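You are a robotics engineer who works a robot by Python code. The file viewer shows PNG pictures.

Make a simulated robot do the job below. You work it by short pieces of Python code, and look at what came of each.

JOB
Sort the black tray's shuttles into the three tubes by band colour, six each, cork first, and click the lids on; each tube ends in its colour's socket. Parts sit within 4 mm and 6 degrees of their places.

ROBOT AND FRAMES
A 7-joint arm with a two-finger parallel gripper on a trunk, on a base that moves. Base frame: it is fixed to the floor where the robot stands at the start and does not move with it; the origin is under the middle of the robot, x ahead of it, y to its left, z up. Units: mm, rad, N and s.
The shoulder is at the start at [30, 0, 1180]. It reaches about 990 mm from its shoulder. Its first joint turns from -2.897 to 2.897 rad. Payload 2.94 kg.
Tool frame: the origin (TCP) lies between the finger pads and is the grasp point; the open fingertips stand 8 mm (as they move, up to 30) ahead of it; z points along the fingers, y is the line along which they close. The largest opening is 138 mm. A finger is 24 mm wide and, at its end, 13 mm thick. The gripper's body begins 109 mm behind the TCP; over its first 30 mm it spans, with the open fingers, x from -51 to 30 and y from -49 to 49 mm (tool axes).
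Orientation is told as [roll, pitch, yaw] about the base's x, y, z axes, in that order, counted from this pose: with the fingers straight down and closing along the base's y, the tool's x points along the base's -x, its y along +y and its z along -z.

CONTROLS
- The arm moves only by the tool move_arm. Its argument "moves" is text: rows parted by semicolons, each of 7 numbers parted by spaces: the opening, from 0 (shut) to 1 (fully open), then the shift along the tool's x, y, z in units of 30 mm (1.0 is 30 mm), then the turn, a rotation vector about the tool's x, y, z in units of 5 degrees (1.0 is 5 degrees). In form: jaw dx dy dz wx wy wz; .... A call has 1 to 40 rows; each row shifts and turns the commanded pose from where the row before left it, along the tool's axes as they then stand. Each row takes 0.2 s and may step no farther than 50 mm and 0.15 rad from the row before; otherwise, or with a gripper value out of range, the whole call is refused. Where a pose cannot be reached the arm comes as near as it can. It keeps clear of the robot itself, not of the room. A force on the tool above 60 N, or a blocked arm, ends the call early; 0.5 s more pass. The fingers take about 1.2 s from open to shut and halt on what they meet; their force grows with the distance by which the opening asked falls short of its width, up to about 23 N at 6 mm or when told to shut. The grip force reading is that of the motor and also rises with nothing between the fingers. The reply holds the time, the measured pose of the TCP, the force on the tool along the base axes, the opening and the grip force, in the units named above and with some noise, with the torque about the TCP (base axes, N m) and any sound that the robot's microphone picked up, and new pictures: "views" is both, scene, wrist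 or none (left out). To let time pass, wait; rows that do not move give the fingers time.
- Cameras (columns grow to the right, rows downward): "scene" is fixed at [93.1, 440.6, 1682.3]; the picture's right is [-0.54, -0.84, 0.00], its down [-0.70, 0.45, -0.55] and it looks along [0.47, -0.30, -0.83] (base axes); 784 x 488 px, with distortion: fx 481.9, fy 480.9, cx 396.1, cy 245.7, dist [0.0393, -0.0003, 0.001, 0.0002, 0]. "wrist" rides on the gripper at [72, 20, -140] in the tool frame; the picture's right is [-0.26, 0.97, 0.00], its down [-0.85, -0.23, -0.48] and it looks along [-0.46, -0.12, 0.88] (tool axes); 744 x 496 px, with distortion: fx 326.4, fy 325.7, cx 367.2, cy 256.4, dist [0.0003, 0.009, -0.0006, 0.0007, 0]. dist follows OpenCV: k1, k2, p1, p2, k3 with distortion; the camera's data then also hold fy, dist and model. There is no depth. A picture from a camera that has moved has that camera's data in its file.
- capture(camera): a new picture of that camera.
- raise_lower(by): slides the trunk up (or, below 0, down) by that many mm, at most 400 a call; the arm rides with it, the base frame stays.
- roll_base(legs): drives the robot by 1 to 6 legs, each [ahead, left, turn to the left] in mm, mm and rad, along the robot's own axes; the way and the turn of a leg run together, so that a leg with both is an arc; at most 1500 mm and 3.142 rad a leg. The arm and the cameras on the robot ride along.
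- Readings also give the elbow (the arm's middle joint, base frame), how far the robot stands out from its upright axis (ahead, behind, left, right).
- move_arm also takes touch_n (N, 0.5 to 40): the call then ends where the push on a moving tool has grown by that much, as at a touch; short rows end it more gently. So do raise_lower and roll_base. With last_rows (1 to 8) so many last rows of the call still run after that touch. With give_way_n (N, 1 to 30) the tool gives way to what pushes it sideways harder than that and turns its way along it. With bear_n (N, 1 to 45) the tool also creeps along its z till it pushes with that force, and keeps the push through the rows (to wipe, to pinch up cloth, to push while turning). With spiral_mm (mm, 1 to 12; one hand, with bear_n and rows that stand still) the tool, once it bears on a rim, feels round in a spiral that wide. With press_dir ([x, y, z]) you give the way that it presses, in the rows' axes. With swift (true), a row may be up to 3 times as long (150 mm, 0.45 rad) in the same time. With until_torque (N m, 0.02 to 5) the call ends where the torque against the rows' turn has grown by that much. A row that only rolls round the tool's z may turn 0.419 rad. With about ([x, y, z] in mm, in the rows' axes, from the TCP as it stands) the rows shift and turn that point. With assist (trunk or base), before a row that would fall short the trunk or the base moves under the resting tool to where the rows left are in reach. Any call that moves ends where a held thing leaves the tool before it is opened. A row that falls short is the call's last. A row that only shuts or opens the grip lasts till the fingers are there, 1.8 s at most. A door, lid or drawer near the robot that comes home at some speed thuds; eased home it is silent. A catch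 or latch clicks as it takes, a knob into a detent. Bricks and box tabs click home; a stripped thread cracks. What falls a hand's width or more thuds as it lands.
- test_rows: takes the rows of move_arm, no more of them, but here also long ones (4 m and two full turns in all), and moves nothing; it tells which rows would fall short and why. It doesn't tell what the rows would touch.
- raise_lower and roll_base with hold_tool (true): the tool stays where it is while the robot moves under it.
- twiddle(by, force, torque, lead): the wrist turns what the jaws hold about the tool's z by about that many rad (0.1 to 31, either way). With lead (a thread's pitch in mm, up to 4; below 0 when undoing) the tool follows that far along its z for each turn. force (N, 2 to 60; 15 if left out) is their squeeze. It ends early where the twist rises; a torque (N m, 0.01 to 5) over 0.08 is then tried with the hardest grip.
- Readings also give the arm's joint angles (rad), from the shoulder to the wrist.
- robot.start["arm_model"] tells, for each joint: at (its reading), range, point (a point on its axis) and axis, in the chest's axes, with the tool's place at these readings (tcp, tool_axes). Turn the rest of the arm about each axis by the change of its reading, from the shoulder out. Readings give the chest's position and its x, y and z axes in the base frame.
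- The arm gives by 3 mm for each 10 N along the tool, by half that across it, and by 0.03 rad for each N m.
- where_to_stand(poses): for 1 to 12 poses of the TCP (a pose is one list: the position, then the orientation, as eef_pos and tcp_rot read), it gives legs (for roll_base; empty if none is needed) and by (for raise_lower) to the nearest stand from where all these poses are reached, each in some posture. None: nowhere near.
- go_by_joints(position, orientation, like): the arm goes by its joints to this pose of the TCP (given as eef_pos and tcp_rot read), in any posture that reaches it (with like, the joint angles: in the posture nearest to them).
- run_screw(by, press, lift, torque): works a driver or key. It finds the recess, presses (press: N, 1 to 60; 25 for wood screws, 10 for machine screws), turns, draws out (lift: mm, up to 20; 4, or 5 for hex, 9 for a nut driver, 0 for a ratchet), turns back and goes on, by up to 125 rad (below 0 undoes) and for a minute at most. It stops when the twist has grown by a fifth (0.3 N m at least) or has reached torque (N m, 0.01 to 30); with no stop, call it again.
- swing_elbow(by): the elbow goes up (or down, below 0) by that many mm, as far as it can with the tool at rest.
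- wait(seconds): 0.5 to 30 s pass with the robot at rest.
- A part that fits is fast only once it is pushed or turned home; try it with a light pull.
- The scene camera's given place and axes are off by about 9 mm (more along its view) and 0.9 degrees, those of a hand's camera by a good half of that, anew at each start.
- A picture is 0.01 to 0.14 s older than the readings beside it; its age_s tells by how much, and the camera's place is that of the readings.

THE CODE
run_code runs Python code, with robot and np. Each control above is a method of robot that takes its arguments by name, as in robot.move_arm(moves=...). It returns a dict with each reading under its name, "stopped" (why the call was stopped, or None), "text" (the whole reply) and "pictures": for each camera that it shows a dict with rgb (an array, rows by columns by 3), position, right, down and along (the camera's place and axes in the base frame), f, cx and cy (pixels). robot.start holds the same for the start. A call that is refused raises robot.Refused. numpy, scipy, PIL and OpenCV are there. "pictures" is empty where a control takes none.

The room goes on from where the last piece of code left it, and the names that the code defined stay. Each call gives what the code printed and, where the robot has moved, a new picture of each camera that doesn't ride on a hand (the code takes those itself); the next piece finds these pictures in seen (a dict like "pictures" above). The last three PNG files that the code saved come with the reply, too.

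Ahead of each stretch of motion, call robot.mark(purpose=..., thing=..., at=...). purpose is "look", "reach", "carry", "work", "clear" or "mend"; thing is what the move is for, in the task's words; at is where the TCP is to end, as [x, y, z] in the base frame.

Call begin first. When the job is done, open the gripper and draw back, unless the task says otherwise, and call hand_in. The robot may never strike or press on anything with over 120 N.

Request:
begin()

```text
The code runs in /workdir/runs/start0.
time: 0.0
eef_pos: [419.3, -140.3, 1075.1]
tcp_rot: [0.001, 0.0, 0.0]
wrist_force: [0.5, 0.0, 0.1]
ft_torque: [-0.01, 0.02, 0.01]
gripper_width: 137.9
finger_force: 0.1
joint angles: [0.456, 0.215, 0.122, 1.984, -0.031, 0.944, -0.318]
elbow: [131.2, -45.6, 1525.6]
trunk travel left (down, up): [-400.0, 54.0]
robot x, y, heading: [-2.1, -0.8, 0.001]
stands out: [470.0, 283.0, 283.0, 283.0]
chest position: [0.5, -0.7, 1180.3]
chest axes: [[1.0, 0.0, 0.0], [0.0, 1.0, 0.0], [0.0, 0.0, 1.0]]
at 0 s; pictures: scene
```

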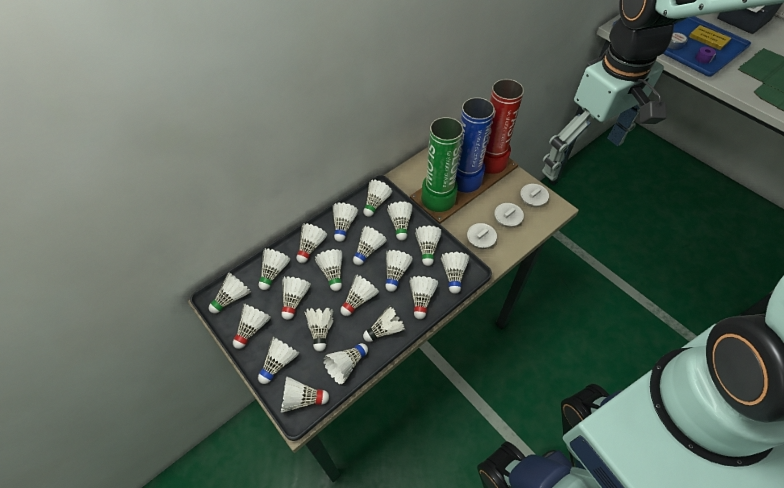

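```python
import cv2, json
from PIL import Image
s=robot.start
for k,v in s.items():
    if k not in('pictures',): print(k, v)
for k,p in s['pictures'].items():
    print(k,{a:b for a,b in p.items() if a!='rgb'})
sc=robot.capture(camera='scene')
print(sc.keys())
p=sc['pictures']['scene']
Image.fromarray(p['rgb']).crop((170,150,520,470)).resize((1400,1280),Image.LANCZOS).save('a.png')
Image.fromarray(p['rgb']).crop((390,50,610,290)).resize((1100,1200),Image.LANCZOS).save('b.png')
w=robot.capture(camera='wrist')
Image.fromarray(w['pictures']['wrist']['rgb']).save('c.png')
print({a:b for a,b in w['pictures']['wrist'].items() if a!='rgb'})
```

```text
stopped None
text time: 0.0
eef_pos: [419.3, -140.3, 1075.1]
tcp_rot: [0.001, 0.0, 0.0]
wrist_force: [0.5, 0.0, 0.1]
ft_torque: [-0.01, 0.02, 0.01]
gripper_width: 137.9
finger_force: 0.1
joint angles: [0.456, 0.215, 0.122, 1.984, -0.031, 0.944, -0.318]
elbow: [131.2, -45.6, 1525.6]
trunk travel left (down, up): [-400.0, 54.0]
robot x, y, heading: [-2.1, -0.8, 0.001]
stands out: [470.0, 283.0, 283.0, 283.0]
chest position: [0.5, -0.7, 1180.3]
chest axes: [[1.0, 0.0, 0.0], [0.0, 1.0, 0.0], [0.0, 0.0, 1.0]]
time 0.0
eef_pos [419.3, -140.3, 1075.1]
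tcp_rot [0.001, 0.0, 0.0]
wrist_force [0.5, 0.0, 0.1]
ft_torque [-0.01, 0.02, 0.01]
gripper_width 137.9
finger_force 0.1
joint angles [0.456, 0.215, 0.122, 1.984, -0.031, 0.944, -0.318]
elbow [131.2, -45.6, 1525.6]
trunk travel left (down, up) [-400.0, 54.0]
robot x, y, heading [-2.1, -0.8, 0.001]
stands out [470.0, 283.0, 283.0, 283.0]
chest position [0.5, -0.7, 1180.3]
chest axes [[1.0, 0.0, 0.0], [0.0, 1.0, 0.0], [0.0, 0.0, 1.0]]
arm_model {'at': [0.45553, 0.21485, 0.12165, 1.98409, -0.03176, 0.94387, -0.31817], 'range': [[-2.86234, 2.86234], [-1.46608, 2.05949], [-2.56563, 2.56563], [0.03491, 2.56563], [-2.86234, 2.86234], [-2.00713, 2.00713], [-3.00197, 3.00197]], 'point': [[30.0, 0.0, -140.0], [30.0, 0.0, 0.0], [50.7, -10.1, 105.5], [130.5, -44.6, 344.5], [235.4, -80.3, 306.5], [418.6, -140.6, 167.0], [418.6, -140.6, 97.0]], 'axis': [[0.0, 0.0, -1.0], [0.44, 0.898, 0.0], [0.1914, -0.0938, 0.977], [0.3303, 0.9435, 0.0259], [0.7696, -0.2533, -0.5861], [0.3128, 0.9498, 0.0002], [0.0006, 0.0, -1.0]], 'slides': [False, False, False, False, False, False, False], 'tcp': [418.8, -140.6, -105.0], 'tool_axes': [[-1.0, 0.0, -0.0006], [0.0, 1.0, 0.0], [0.0006, 0.0, -1.0]]}
scene {'position': array([  93.1,  440.6, 1682.3]), 'right': array([-0.536 , -0.8442,  0.    ]), 'down': array([-0.7042,  0.4471, -0.5516]), 'along': array([ 0.4657, -0.2957, -0.8341]), 'f': 481.9, 'cx': 396.1, 'cy': 245.7, 'fy': 480.9, 'dist': array([ 0.0393, -0.0003,  0.001 ,  0.0002,  0.    ]), 'model': 'radial', 'age_s': 0.061}
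wrist {'position': array([ 345.3, -122.2, 1214.4]), 'right': array([ 2.630e-01,  9.648e-01, -9.000e-04]), 'down': array([ 0.8484, -0.2308,  0.4765]), 'along': array([ 0.4595, -0.126 , -0.8792]), 'f': 326.4, 'cx': 367.2, 'cy': 256.4, 'fy': 325.7, 'dist': array([ 0.0003,  0.009 , -0.0006,  0.0007,  0.    ]), 'model': 'radial', 'age_s': 0.041}
dict_keys(['stopped', 'text', 'taken', 'pictures'])
{'position': array([ 345.3, -122.2, 1214.4]), 'right': array([ 2.630e-01,  9.648e-01, -9.000e-04]), 'down': array([ 0.8484, -0.2308,  0.4765]), 'along': array([ 0.4595, -0.126 , -0.8792]), 'f': 326.4, 'cx': 367.2, 'cy': 256.4, 'fy': 325.7, 'dist': array([ 0.0003,  0.009 , -0.0006,  0.0007,  0.    ]), 'model': 'radial', 'age_s': 0.041}
at 0 s; pictures: a.png, b.png, c.png
```

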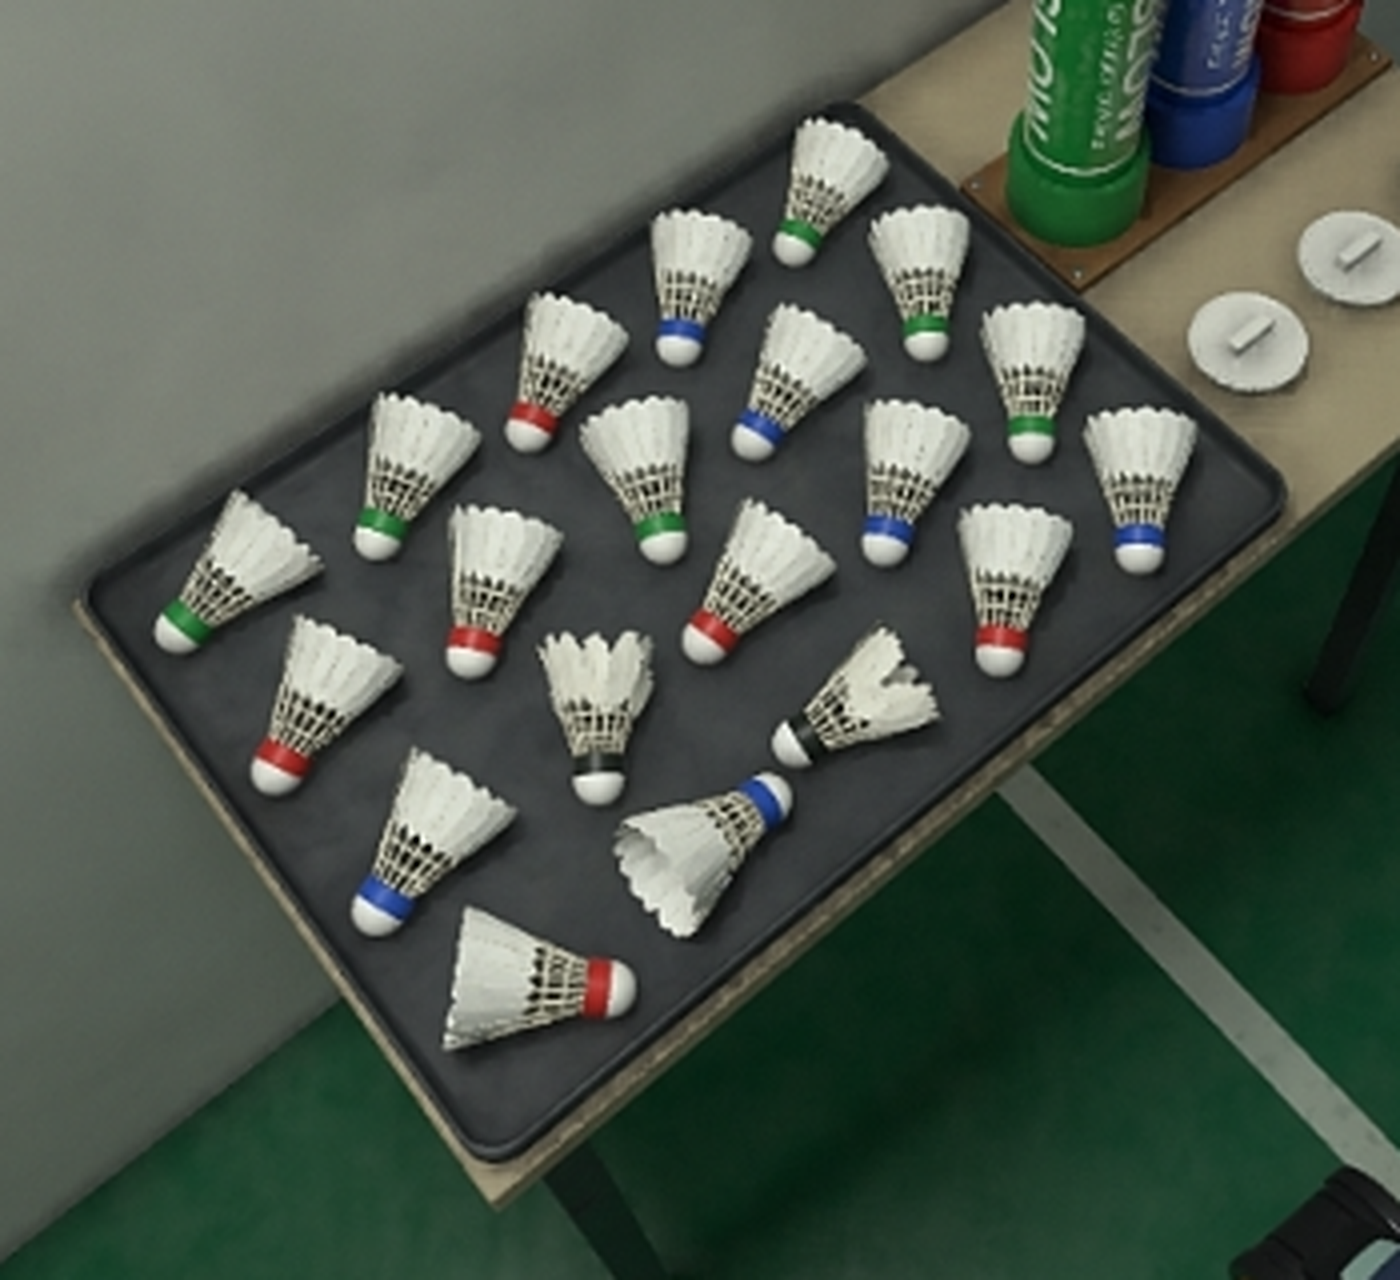

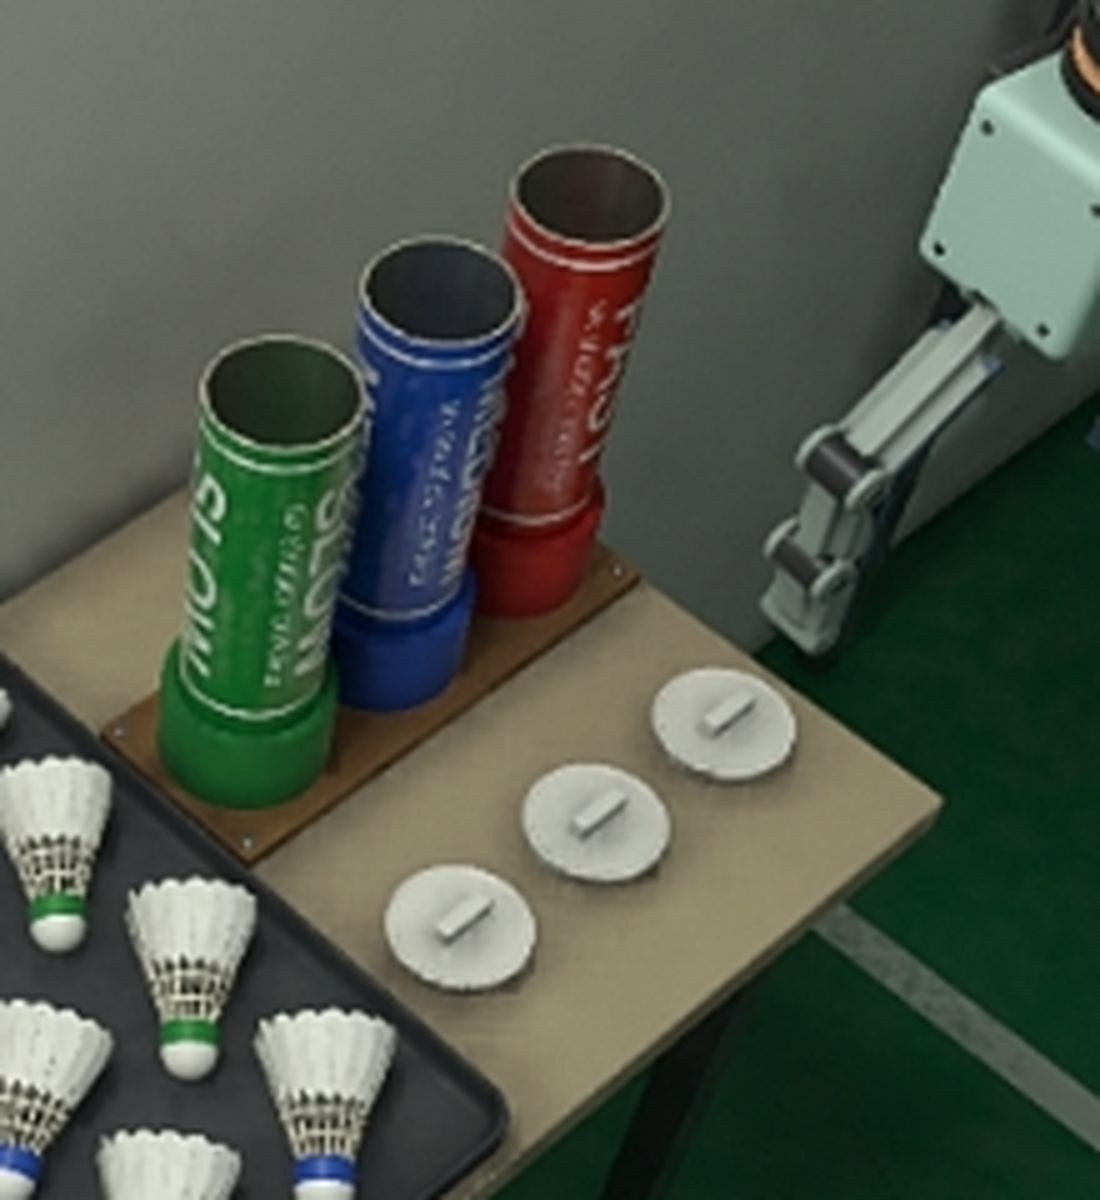

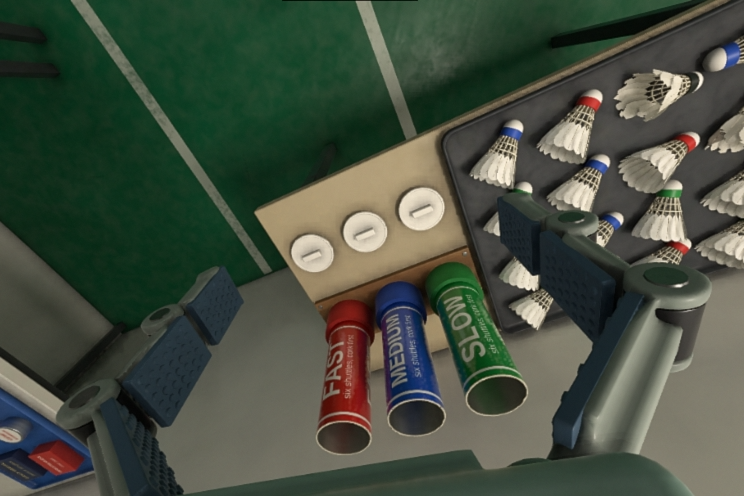

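```python
def avg_cap(cam,n=6):
    ps=[robot.capture(camera=cam)['pictures'][cam] for _ in range(n)]
    p=dict(ps[-1]); p['rgb']=np.mean([q['rgb'].astype(float) for q in ps],0).round().astype(np.uint8)
    for k in('position','right','down','along'): p[k]=np.mean([q[k] for q in ps],0)
    return p
S0=avg_cap('scene'); W0=avg_cap('wrist')
def crop(p,box,z,name,grid=10,pts=None):
    x0,y0,x1,y1=box
    rgb=p['rgb'] if isinstance(p,dict) else p
    im=cv2.resize(rgb[y0:y1,x0:x1],None,fx=z,fy=z,interpolation=cv2.INTER_CUBIC).copy()
    if grid:
        for x in range((x0//grid+1)*grid,x1,grid):
            X=int((x-x0+.5)*z); cv2.line(im,(X,0),(X,8),(255,255,0),1)
            if x%(2*grid)==0: cv2.putText(im,str(x),(X-12,20),0,.4,(255,255,0),1)
        for y in range((y0//grid+1)*grid,y1,grid):
            Y=int((y-y0+.5)*z); cv2.line(im,(0,Y),(8,Y),(255,255,0),1)
            if y%(2*grid)==0: cv2.putText(im,str(y),(10,Y+4),0,.4,(255,255,0),1)
    if pts is not None:
        for q in np.asarray(pts).reshape(-1,2):
            cv2.circle(im,(int(round((q[0]-x0+.5)*z-.5)),int(round((q[1]-y0+.5)*z-.5))),1,(255,0,255),-1)
    Image.fromarray(im).save(name)
crop(W0,(240,160,560,470),4,'a.png')
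crop(W0,(430,0,744,340),4,'b.png')
crop(S0,(400,60,590,260),6,'c.png')
```

```text
at 0 s; pictures: a.png, b.png, c.png
```

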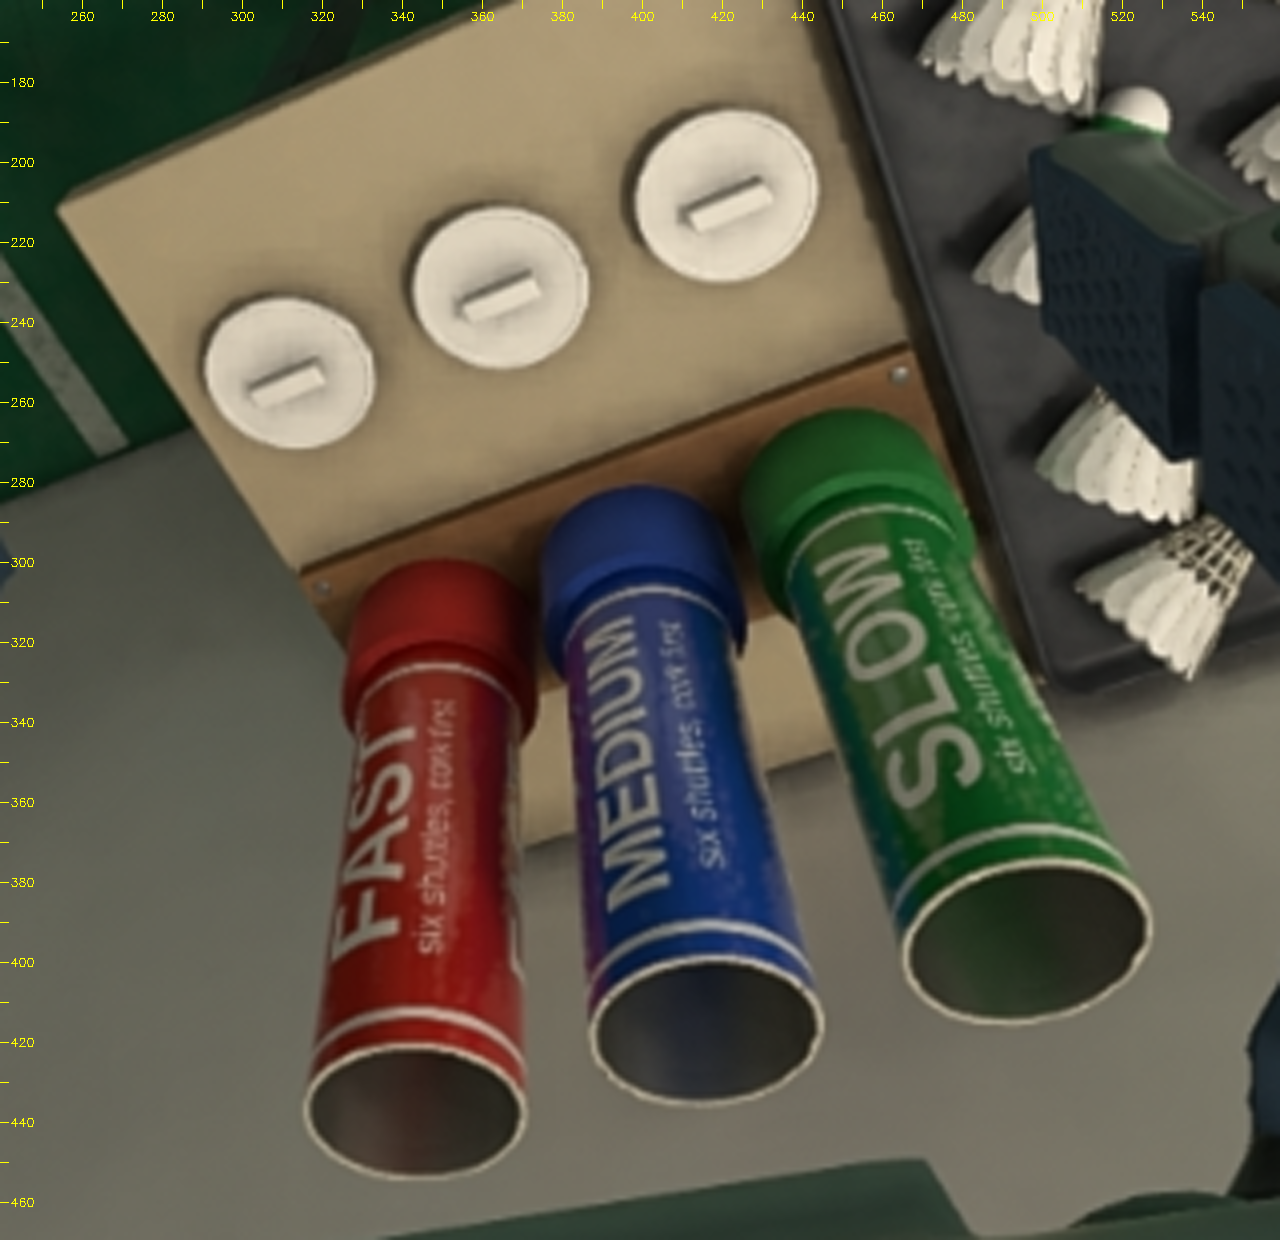

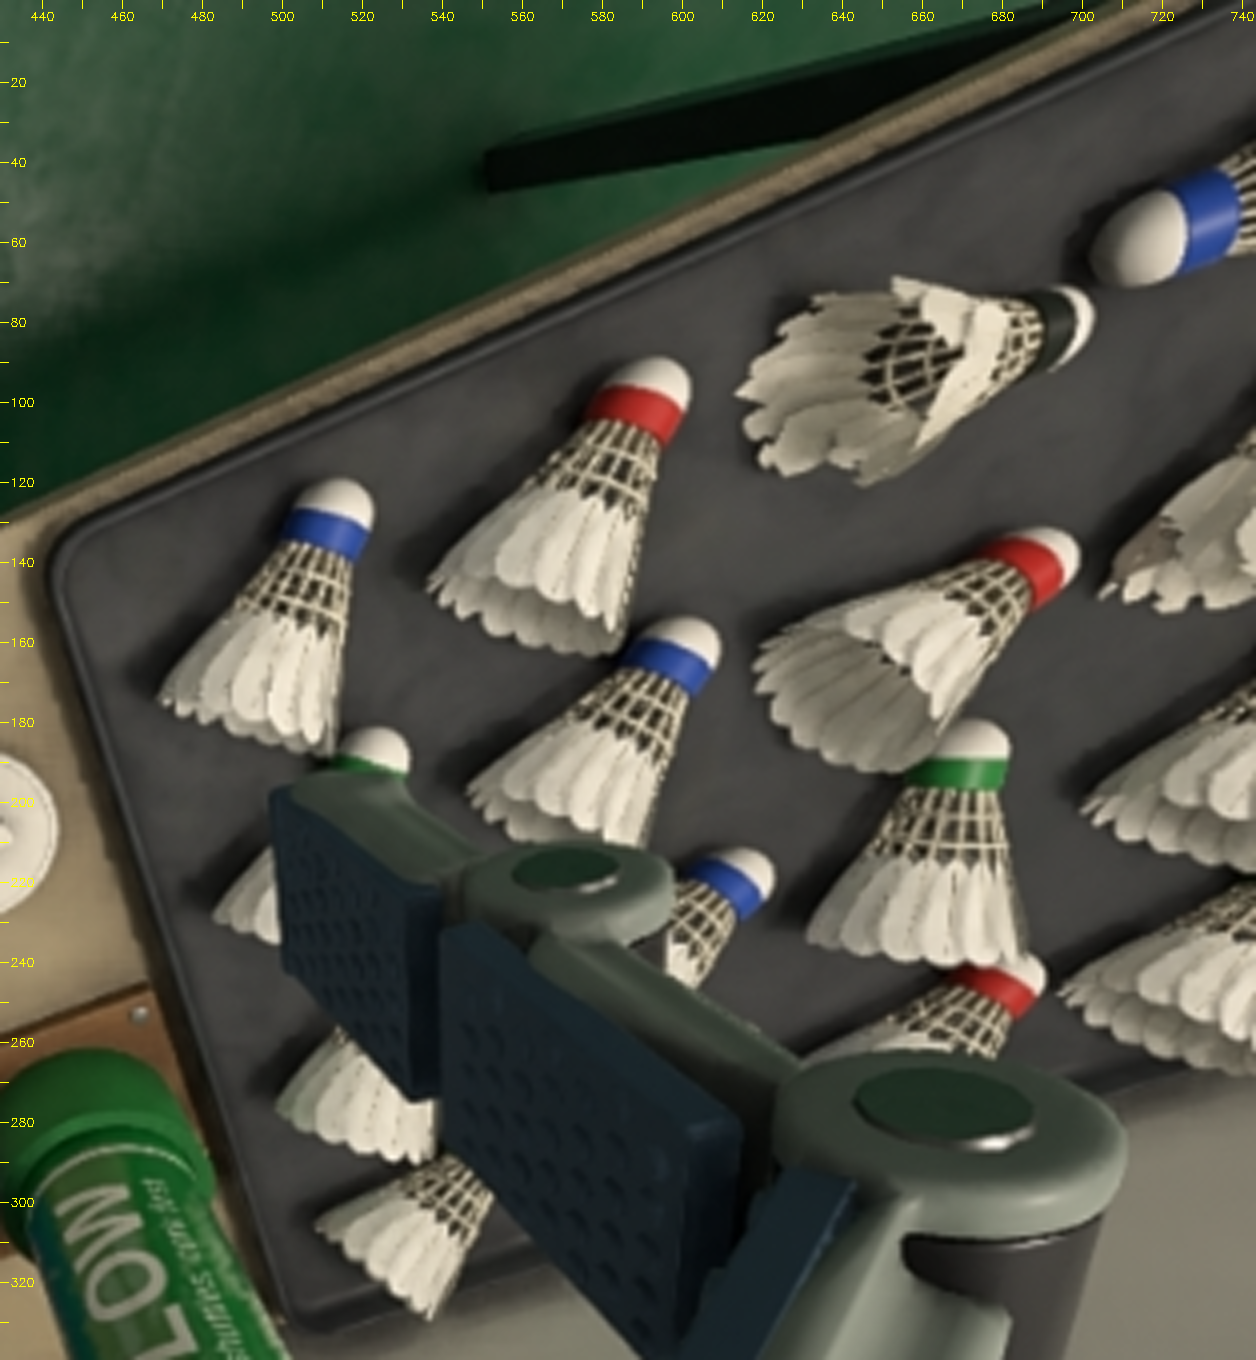

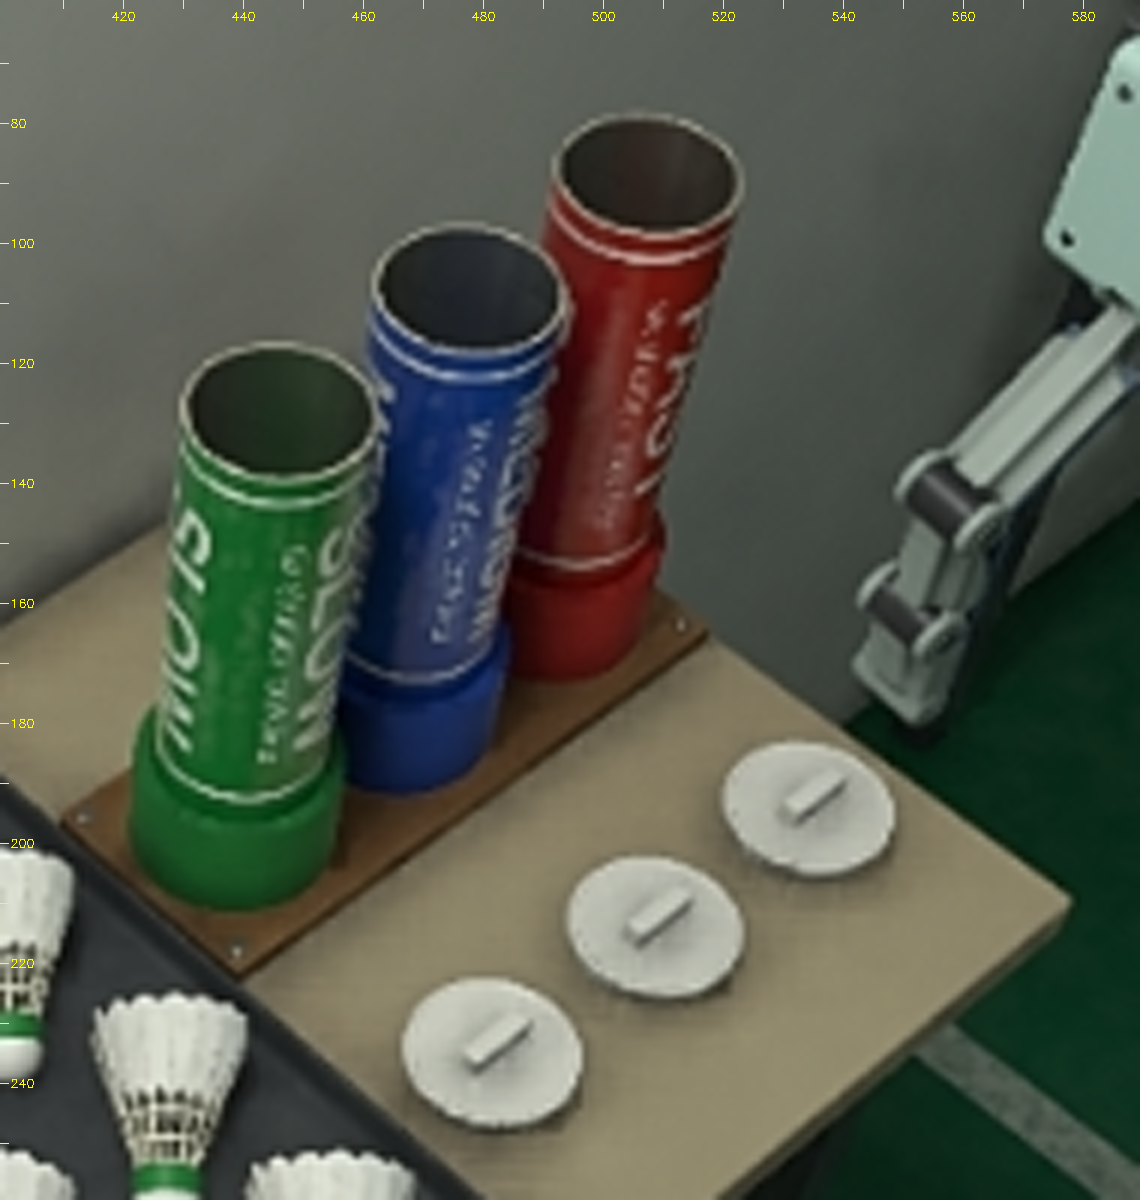

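```python
from scipy.spatial.transform import Rotation as Rot
from scipy.optimize import least_squares
def Kd(p): return np.array([[p['f'],0,p['cx']],[0,p['fy'],p['cy']],[0,0,1.]]), np.array(p['dist'],float)
def Rc(p):
    M=np.array([p['right'],p['down'],p['along']]).T
    u,_,vt=np.linalg.svd(M); return u@vt
def rays(p,uv):
    K,d=Kd(p); q=cv2.undistortPoints(np.asarray(uv,float).reshape(-1,1,2),K,d).reshape(-1,2)
    v=np.c_[q,np.ones(len(q))]@Rc(p).T; return v/np.linalg.norm(v,axis=1)[:,None]
def proj(p,X):
    K,d=Kd(p); Xc=(np.asarray(X,float).reshape(-1,3)-p['position'])@Rc(p)
    x=Xc[:,0]/Xc[:,2]; y=Xc[:,1]/Xc[:,2]; r2=x*x+y*y; k=1+d[0]*r2+d[1]*r2*r2+d[4]*r2**3
    xd=x*k+2*d[2]*x*y+d[3]*(r2+2*x*x); yd=y*k+d[2]*(r2+2*y*y)+2*d[3]*x*y
    return np.c_[K[0,0]*xd+K[0,2],K[1,1]*yd+K[1,2]]
def onz(p,uv,z):
    v=rays(p,uv); return p['position']+v*((z-p['position'][2])/v[:,2])[:,None]
def tri(obs):
    A=np.zeros((3,3));b=np.zeros(3);L=[]
    for p,uv in obs:
        v=rays(p,uv)[0]; M=np.eye(3)-np.outer(v,v); A+=M; b+=M@p['position']; L.append((M,p['position']))
    X=np.linalg.solve(A,b); return X,[round(float(np.linalg.norm(M@(X-o))),1) for M,o in L]
cs=lambda X,Y:(400+X/6-.5,60+Y/6-.5)
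cw=lambda X,Y:(240+X/4-.5,160+Y/4-.5)
cw2=lambda X,Y:(430+X/4-.5,0+Y/4-.5)
cs2=lambda X,Y:(170+X/4-.5,150+Y/4-.5)
F={'screwG':(cs(236,952),cw(900,374)),'screwR':(cs(681,625),cw(322,588)),'corner':(cs(1071,902),cw(57,210)),
'tab1':(cs(497,1040),cw(731,208)),'tab2':(cs(659,913),cw(501,301)),'tab3':(cs(814,795),cw(288,388)),
'rimG':(cs(279,410),cw(1027,941)),'rimB':(cs(469,288),cw(706,1030)),'rimR':(cs(646,175),cw(415,1111)),
'corkB':(cs2(1140,549),cw2(336,517)),'corkR':(cs2(1000,651),cw2(650,397)),'corkB2':(cs2(885,541),cw2(681,654)),'corkG':(cs2(663,540),cw2(971,757)),'corkB3':(cs2(769,795),cw2(1143,238))}
for k,(a,b) in F.items():
    X,e=tri([(S0,a),(W0,b)]); print(k,X.round(1),e)
```

```text
screwG [638.9 -31.6 725.2] [0.8, 0.8]
screwR [ 684.4 -307.   720.7] [0.7, 0.7]
corner [ 481.4 -352.6  708.3] [0.8, 0.8]
tab1 [540.7 -87.7 738.2] [0.3, 0.3]
tab2 [ 556.3 -184.1  736.4] [0.5, 0.5]
tab3 [ 571.7 -281.   734.4] [0.2, 0.2]
rimG [690.3 -64.3 963.2] [1.6, 1.6]
rimB [ 705.5 -160.3  962.8] [1.4, 1.4]
rimR [ 721.5 -256.7  961.5] [0.7, 0.7]
corkB [456.6  55.  738.1] [1.6, 1.6]
corkR [446.5 155.4 738.1] [1.7, 1.7]
corkB2 [537.2 171.7 736.7] [1.7, 1.7]
corkG [604.7 275.9 736.9] [1.1, 1.1]
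corkB3 [443.6 300.1 733.1] [2.6, 2.6]
at 0 s; pictures: none, as the robot has not moved
```

```python
def rect(p,z,x0,x1,y0,y1,s,name=None,grid=50):
    # image: up=+x, left=+y
    xs=x1-(np.arange(int((x1-x0)*s))+.5)/s; ys=y1-(np.arange(int((y1-y0)*s))+.5)/s
    X,Y=np.meshgrid(xs,ys,indexing='ij'); P=np.c_[X.ravel(),Y.ravel(),np.full(X.size,z)]
    uv=proj(p,P).astype(np.float32).reshape(X.shape+(2,))
    im=cv2.remap(p['rgb'],uv[...,0],uv[...,1],cv2.INTER_CUBIC)
    if grid:
        for x in np.arange(np.ceil(x0/grid)*grid,x1,grid):
            r=int((x1-x)*s); cv2.line(im,(0,r),(12,r),(255,255,0),1); cv2.putText(im,str(int(x)),(14,r+4),0,.45,(255,255,0),1)
            for y in np.arange(np.ceil(y0/grid)*grid,y1,grid):
                cv2.circle(im,(int((y1-y)*s),r),1,(255,255,0),-1)
        for y in np.arange(np.ceil(y0/grid)*grid,y1,grid):
            c=int((y1-y)*s); cv2.line(im,(c,0),(c,12),(255,255,0),1); cv2.putText(im,str(int(y)),(c-14,26),0,.45,(255,255,0),1)
    if name: Image.fromarray(im).save(name)
    return im
rect(S0,730,280,900,-400,620,1.5,'a.png')
rect(W0,962,630,780,-320,0,4,'b.png',grid=20)
rect(W0,727,480,640,-340,-20,4,'c.png',grid=20)
```

```text
at 0 s; pictures: a.png, b.png, c.png
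```

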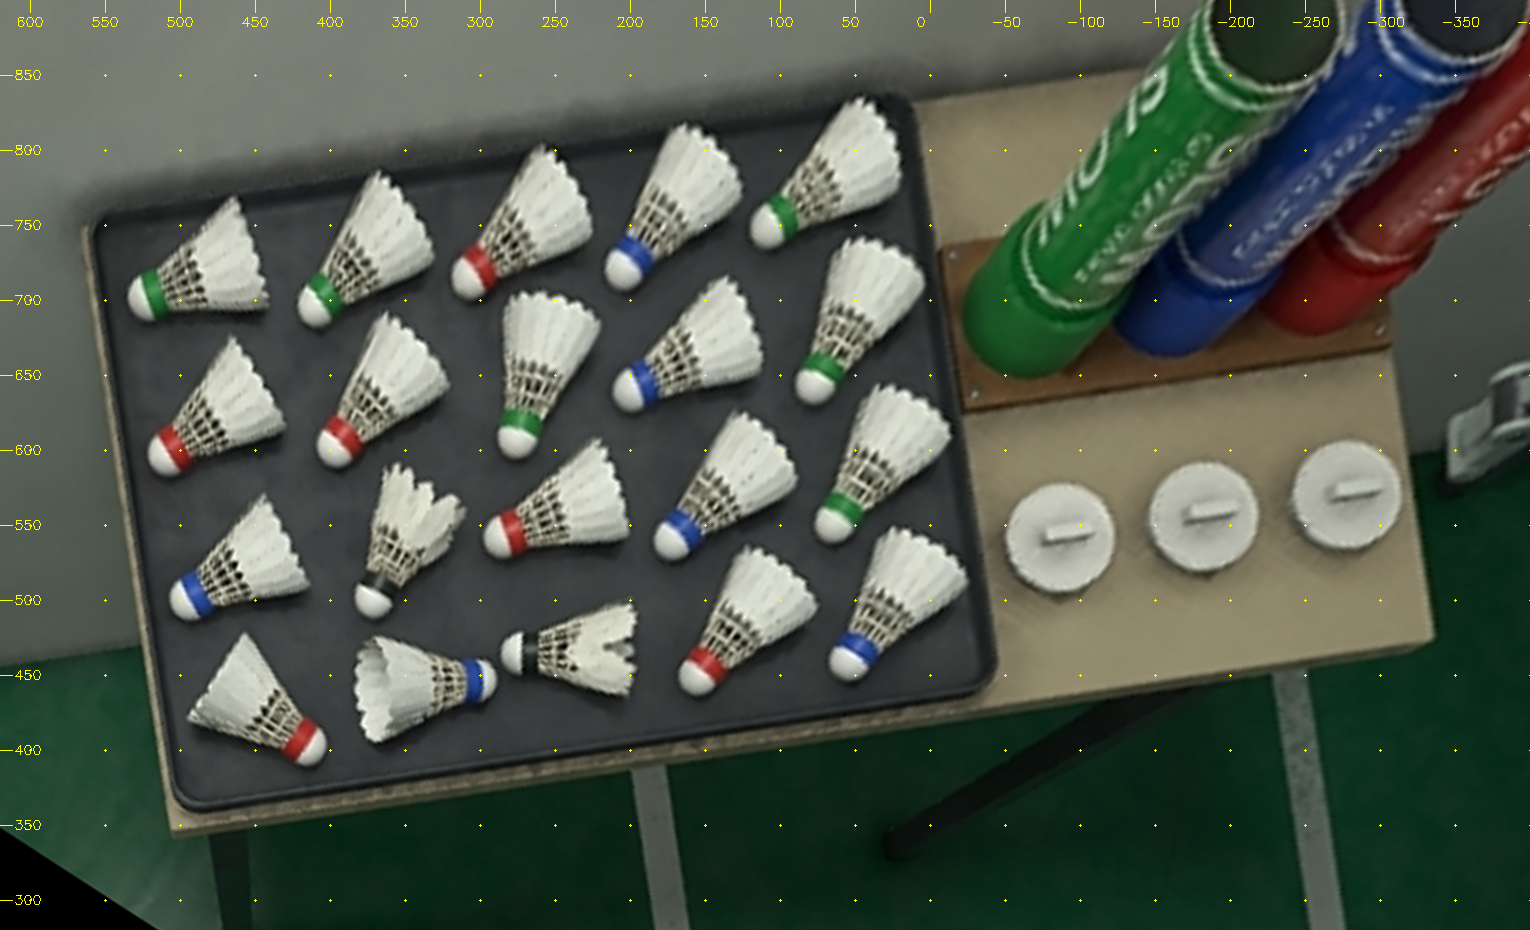

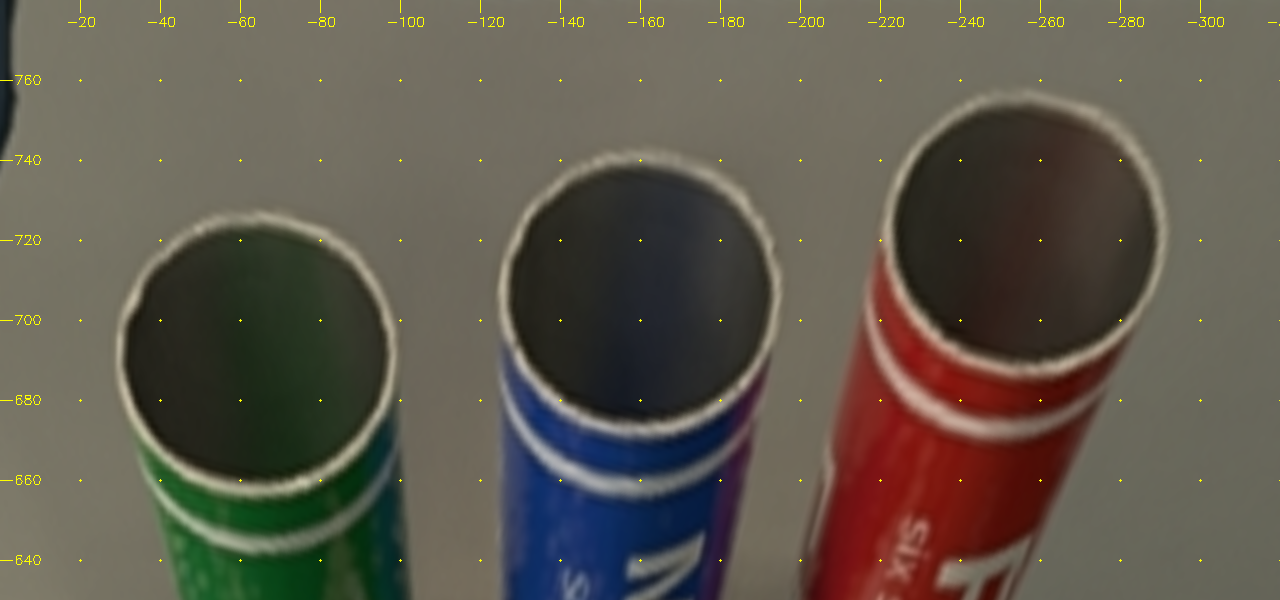

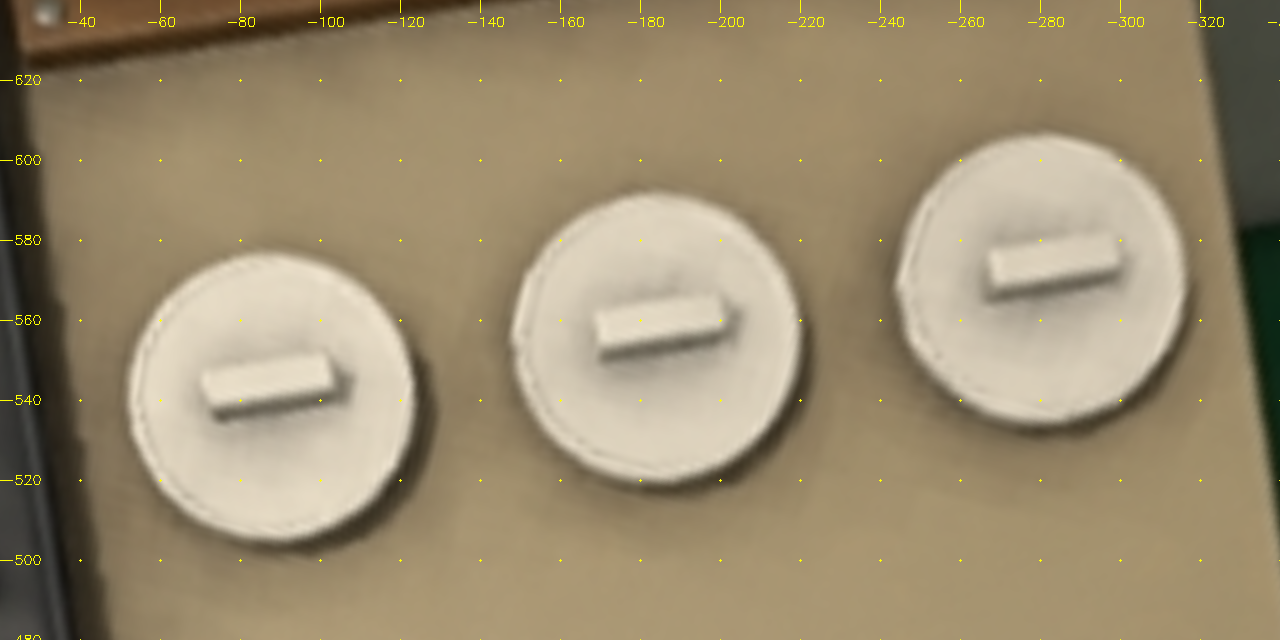

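```python
print('wall',onz(S0,[(143,487),(200,443),(250,404),(543,181),(560,169)],0).round(0))
print('wall W',onz(W0,[(120,328),(200,292),(280,268)],0).round(0))
from scipy.ndimage import map_coordinates, gaussian_filter
SH=dict(rc=13.2,b0=0.,b1=11.,L=73.,R=32.5,r1=12.)
def frame(a):
    u=np.cross(a,[0,0,1.]) if abs(a[2])<.95 else np.cross(a,[1.,0,0]); u/=np.linalg.norm(u); return u,np.cross(a,u)
def axis_of(psi,al): return np.array([np.cos(psi)*np.cos(al),np.sin(psi)*np.cos(al),np.sin(al)])
def sh_edges(C,a,cam,sh):
    """3D edge points, an outward 3D hint and the kind"""
    o=cam['position']; P=[];N=[];Kd_=[]
    v=o-C; D=np.linalg.norm(v); v=v/D; rc=sh['rc']
    e1=a-v*(a@v); e1/=np.linalg.norm(e1); e2=np.cross(v,e1)
    for t in np.linspace(-1.35,1.35,13):
        n=(-e1*np.cos(t)+e2*np.sin(t))*np.sqrt(1-(rc/D)**2)+v*rc/D
        P.append(C+rc*n);N.append(n);Kd_.append(0)
    w=v-a*(a@v); w/=np.linalg.norm(w); u=np.cross(a,w)
    for s,sg in((sh['b0'],-1),(sh['b1'],1)):
        for t in np.linspace(-.9,.9,7):
            n=w*np.cos(t)+u*np.sin(t); P.append(C+a*s+rc*n);N.append(a*sg);Kd_.append(1 if sg<0 else 2)
    for sg in(-1,1):
        for s in(3,5.5,8):
            P.append(C+a*s+rc*sg*u);N.append(sg*u);Kd_.append(3)
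    k=(sh['R']-sh['r1'])/(sh['L']-sh['b1'])
    apex=C+a*(sh['b1']-sh['r1']/k); q=o-apex; qa=q@a; qw=q@w
    c=np.clip(k*qa/qw,-.99,.99); t0=np.arccos(c)
    for sg in(-1,1):
        n=w*np.cos(t0)+sg*u*np.sin(t0)
        for s in np.linspace(42,sh['L']-8,6):
            P.append(C+a*s+(sh['r1']+k*(s-sh['b1']))*n);N.append(n-k*a);Kd_.append(4)
    inside=(o-(C+a*sh['L']))@a>0
    for t in np.linspace(-1.1,1.1,9):
        n=(-w if inside else w)*np.cos(t)+u*np.sin(t); P.append(C+a*sh['L']+sh['R']*n);N.append(a+(n*1.0 if inside else 0*n));Kd_.append(5)
    return np.array(P),np.array(N),np.array(Kd_)
def chans(cam):
    if 'ch' not in cam:
        im=cam['rgb'].astype(float); cam['ch']=(gaussian_filter(im.mean(2),.5),gaussian_filter(im.max(2)-im.min(2),.5),gaussian_filter(im.min(2),.5))
    return cam['ch']
def find_edges(cam,P,N,kind,rng):
    uv=proj(cam,P); n=proj(cam,P+N*.5)-uv; n/=np.linalg.norm(n,axis=1)[:,None]
    # use true 2D normals for the rings
    for kk in(1,2,5):
        i=np.where(kind==kk)[0]
        if len(i)>2:
            tg=np.gradient(uv[i],axis=0); m=np.c_[-tg[:,1],tg[:,0]]; m/=np.linalg.norm(m,axis=1)[:,None]
            n[i]=m*np.sign((m*n[i]).sum(1))[:,None]
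    g,sat,mn=chans(cam); ts=np.arange(-rng,rng+.01,.1); out=uv.copy(); wt=np.zeros(len(uv))
    H,W=g.shape
    for i in range(len(uv)):
        q=uv[i]+ts[:,None]*n[i]
        if q[:,0].min()<1 or q[:,1].min()<1 or q[:,0].max()>W-2 or q[:,1].max()>H-2: continue
        ch={0:g,1:-mn,2:sat,3:sat,4:g,5:g}[kind[i]]
        x0,y0=np.maximum(q.min(0).astype(int)-4,0); x1,y1=q.max(0).astype(int)+6
        pr=map_coordinates(ch[y0:y1,x0:x1],[q[:,1]-y0,q[:,0]-x0],order=3,mode='nearest'); d=-np.gradient(pr,.1); j=d.argmax()
        if 0<j<len(ts)-1 and d[j]>8: out[i]=q[j]; wt[i]={0:1,1:1,2:.6,3:.7,4:.6,5:.25}[kind[i]]
    return out,n,wt
def fit_sh(x,cams,sh,free=(0,1,3),rngs=(3,2,1.5),keys=()):
    x=np.array(x,float); sh=dict(sh); free=list(free)
    for rng in rngs:
        ob=[]
        for cam in cams:
            P,N,k=sh_edges(x[:3],axis_of(x[3],x[4]),cam,sh); ob.append(find_edges(cam,P,N,k,rng))
        def un(z):
            y=x.copy(); y[free]=z[:len(free)]; s=dict(sh); s.update(zip(keys,z[len(free):])); return y,s
        def res(z):
            y,s=un(z); r=[]
            for cam,(q,n,w) in zip(cams,ob):
                P,_,_=sh_edges(y[:3],axis_of(y[3],y[4]),cam,s); r.append(((proj(cam,P)-q)*n).sum(1)*w)
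            return np.concatenate(r)
        o=least_squares(res,np.r_[x[free],[sh[k] for k in keys]],loss='soft_l1',f_scale=.3,x_scale='jac'); x,sh=un(o.x)
    return x,sh,float(np.sqrt(np.mean(o.fun**2))),ob
rp=lambda c,r:np.array([900-r/1.5,620-c/1.5])
init={'G1':((147,298),(240,262)),'G2':((319,305),(400,225)),'R1':((472,279),(560,195)),'B1':((626,268),(705,165)),'G3':((772,227),(870,145)),
'R2':((168,454),(250,390)),'R3':((338,446),(412,355)),'G4':((518,437),(550,310)),'B2':((635,390),(735,330)),'G5':((817,383),(880,262)),
'B3':((190,598),(278,545)),'K1':((375,597),(420,490)),'R4':((504,536),(605,490)),'B4':((675,539),(760,450)),'G6':((835,521),(905,410)),
'R5':((306,745),(222,680)),'B5':((478,680),(375,690)),'K2':((521,653),(625,648)),'R6':((700,674),(778,580)),'B6':((851,659),(925,555))}
SHU={}
for k,(c,s) in init.items():
    c3=onz(S0,proj(S0,np.r_[rp(*c),730]),736)[0]; s3=onz(S0,proj(S0,np.r_[rp(*s),730]),757)[0]; d=s3-c3
    x=[*c3,np.arctan2(d[1],d[0]),np.radians(15.5)]
    x,_,e,_=fit_sh(x,[S0],SH); SHU[k]=x
    print(k,x[:3].round(1),np.degrees(x[3:]).round(1),round(e,2))
for k in('B6','R6','B4'):
    x,sh,e,_=fit_sh(SHU[k],[W0],SH,rngs=(6,4,2,2),free=(0,1,3,4),keys=('rc','b0','b1','L','R','r1')); print(k,x[:3].round(1),np.degrees(x[3:]).round(1),{a:round(b,1) for a,b in sh.items()},e)
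pts=np.vstack([proj(S0,sh_edges(x[:3],axis_of(*x[3:]),S0,SH)[0]) for x in SHU.values()])
crop(S0,(190,165,490,430),5,'a.png',pts=pts)
```

```text
wall [[  696.   986.     0.]
 [  723.   797.     0.]
 [  752.   613.     0.]
 [  973.  -914.     0.]
 [  986. -1029.     0.]]
wall W [[ 1047. -1544.     0.]
 [  959. -1071.     0.]
 [  936.  -675.     0.]]
G1 [698.2 520.  736. ] [-76.8  15.5] 0.21
G2 [694.3 407.9 736. ] [-52.4  15.5] 0.22
R1 [713.1 305.6 736. ] [-55.3  15.5] 0.19
B1 [719.3 203.8 736. ] [-42.1  15.5] 0.13
G3 [746.5 107.3 736. ] [-58.2  15.5] 0.2
R2 [595.2 506.7 736. ] [-60.6  15.5] 0.19
R3 [600.9 395.1 736. ] [-45.2  15.5] 0.23
G4 [606.7 275.7 736. ] [-16.   15.5] 0.19
B2 [638.  198.3 736. ] [-65.1  15.5] 0.16
G5 [642.6  77.5 736. ] [-28.8  15.5] 0.23
B3 [498.9 492.3 736. ] [-66.1  15.5] 0.2
K1 [501.  370.1 736. ] [-28.   15.5] 0.23
R4 [540.2 284.  736. ] [-72.4  15.5] 0.17
B4 [539.1 171.2 736. ] [-48.2  15.5] 0.15
G6 [550.5  64.8 736. ] [-34.7  15.5] 0.25
R5 [402.1 416.2 736. ] [57.5 15.5] 0.17
B5 [443.7 304.  736. ] [100.5  15.5] 0.2
K2 [462.4 272.2 736. ] [-94.6  15.5] 0.26
R6 [449.  155.1 736. ] [-40.9  15.5] 0.15
B6 [458.9  54.8 736. ] [-35.1  15.5] 0.16
B6 [456.2  53.7 736. ] [-35.3  11.5] {'rc': np.float64(12.8), 'b0': np.float64(0.5), 'b1': np.float64(11.1), 'L': np.float64(73.1), 'R': np.float64(32.5), 'r1': np.float64(11.5)} 0.2484694428944358
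R6 [446.5 153.5 736. ] [-41.3  12.3] {'rc': np.float64(13.0), 'b0': np.float64(0.7), 'b1': np.float64(11.6), 'L': np.float64(72.8), 'R': np.float64(31.8), 'r1': np.float64(12.6)} 0.2383114879219038
B4 [535.9 169.1 736. ] [-48.3  13.6] {'rc': np.float64(13.3), 'b0': np.float64(0.8), 'b1': np.float64(11.6), 'L': np.float64(71.6), 'R': np.float64(30.8), 'r1': np.float64(12.0)} 0.14058558535534305
at 0 s; pictures: a.png
```

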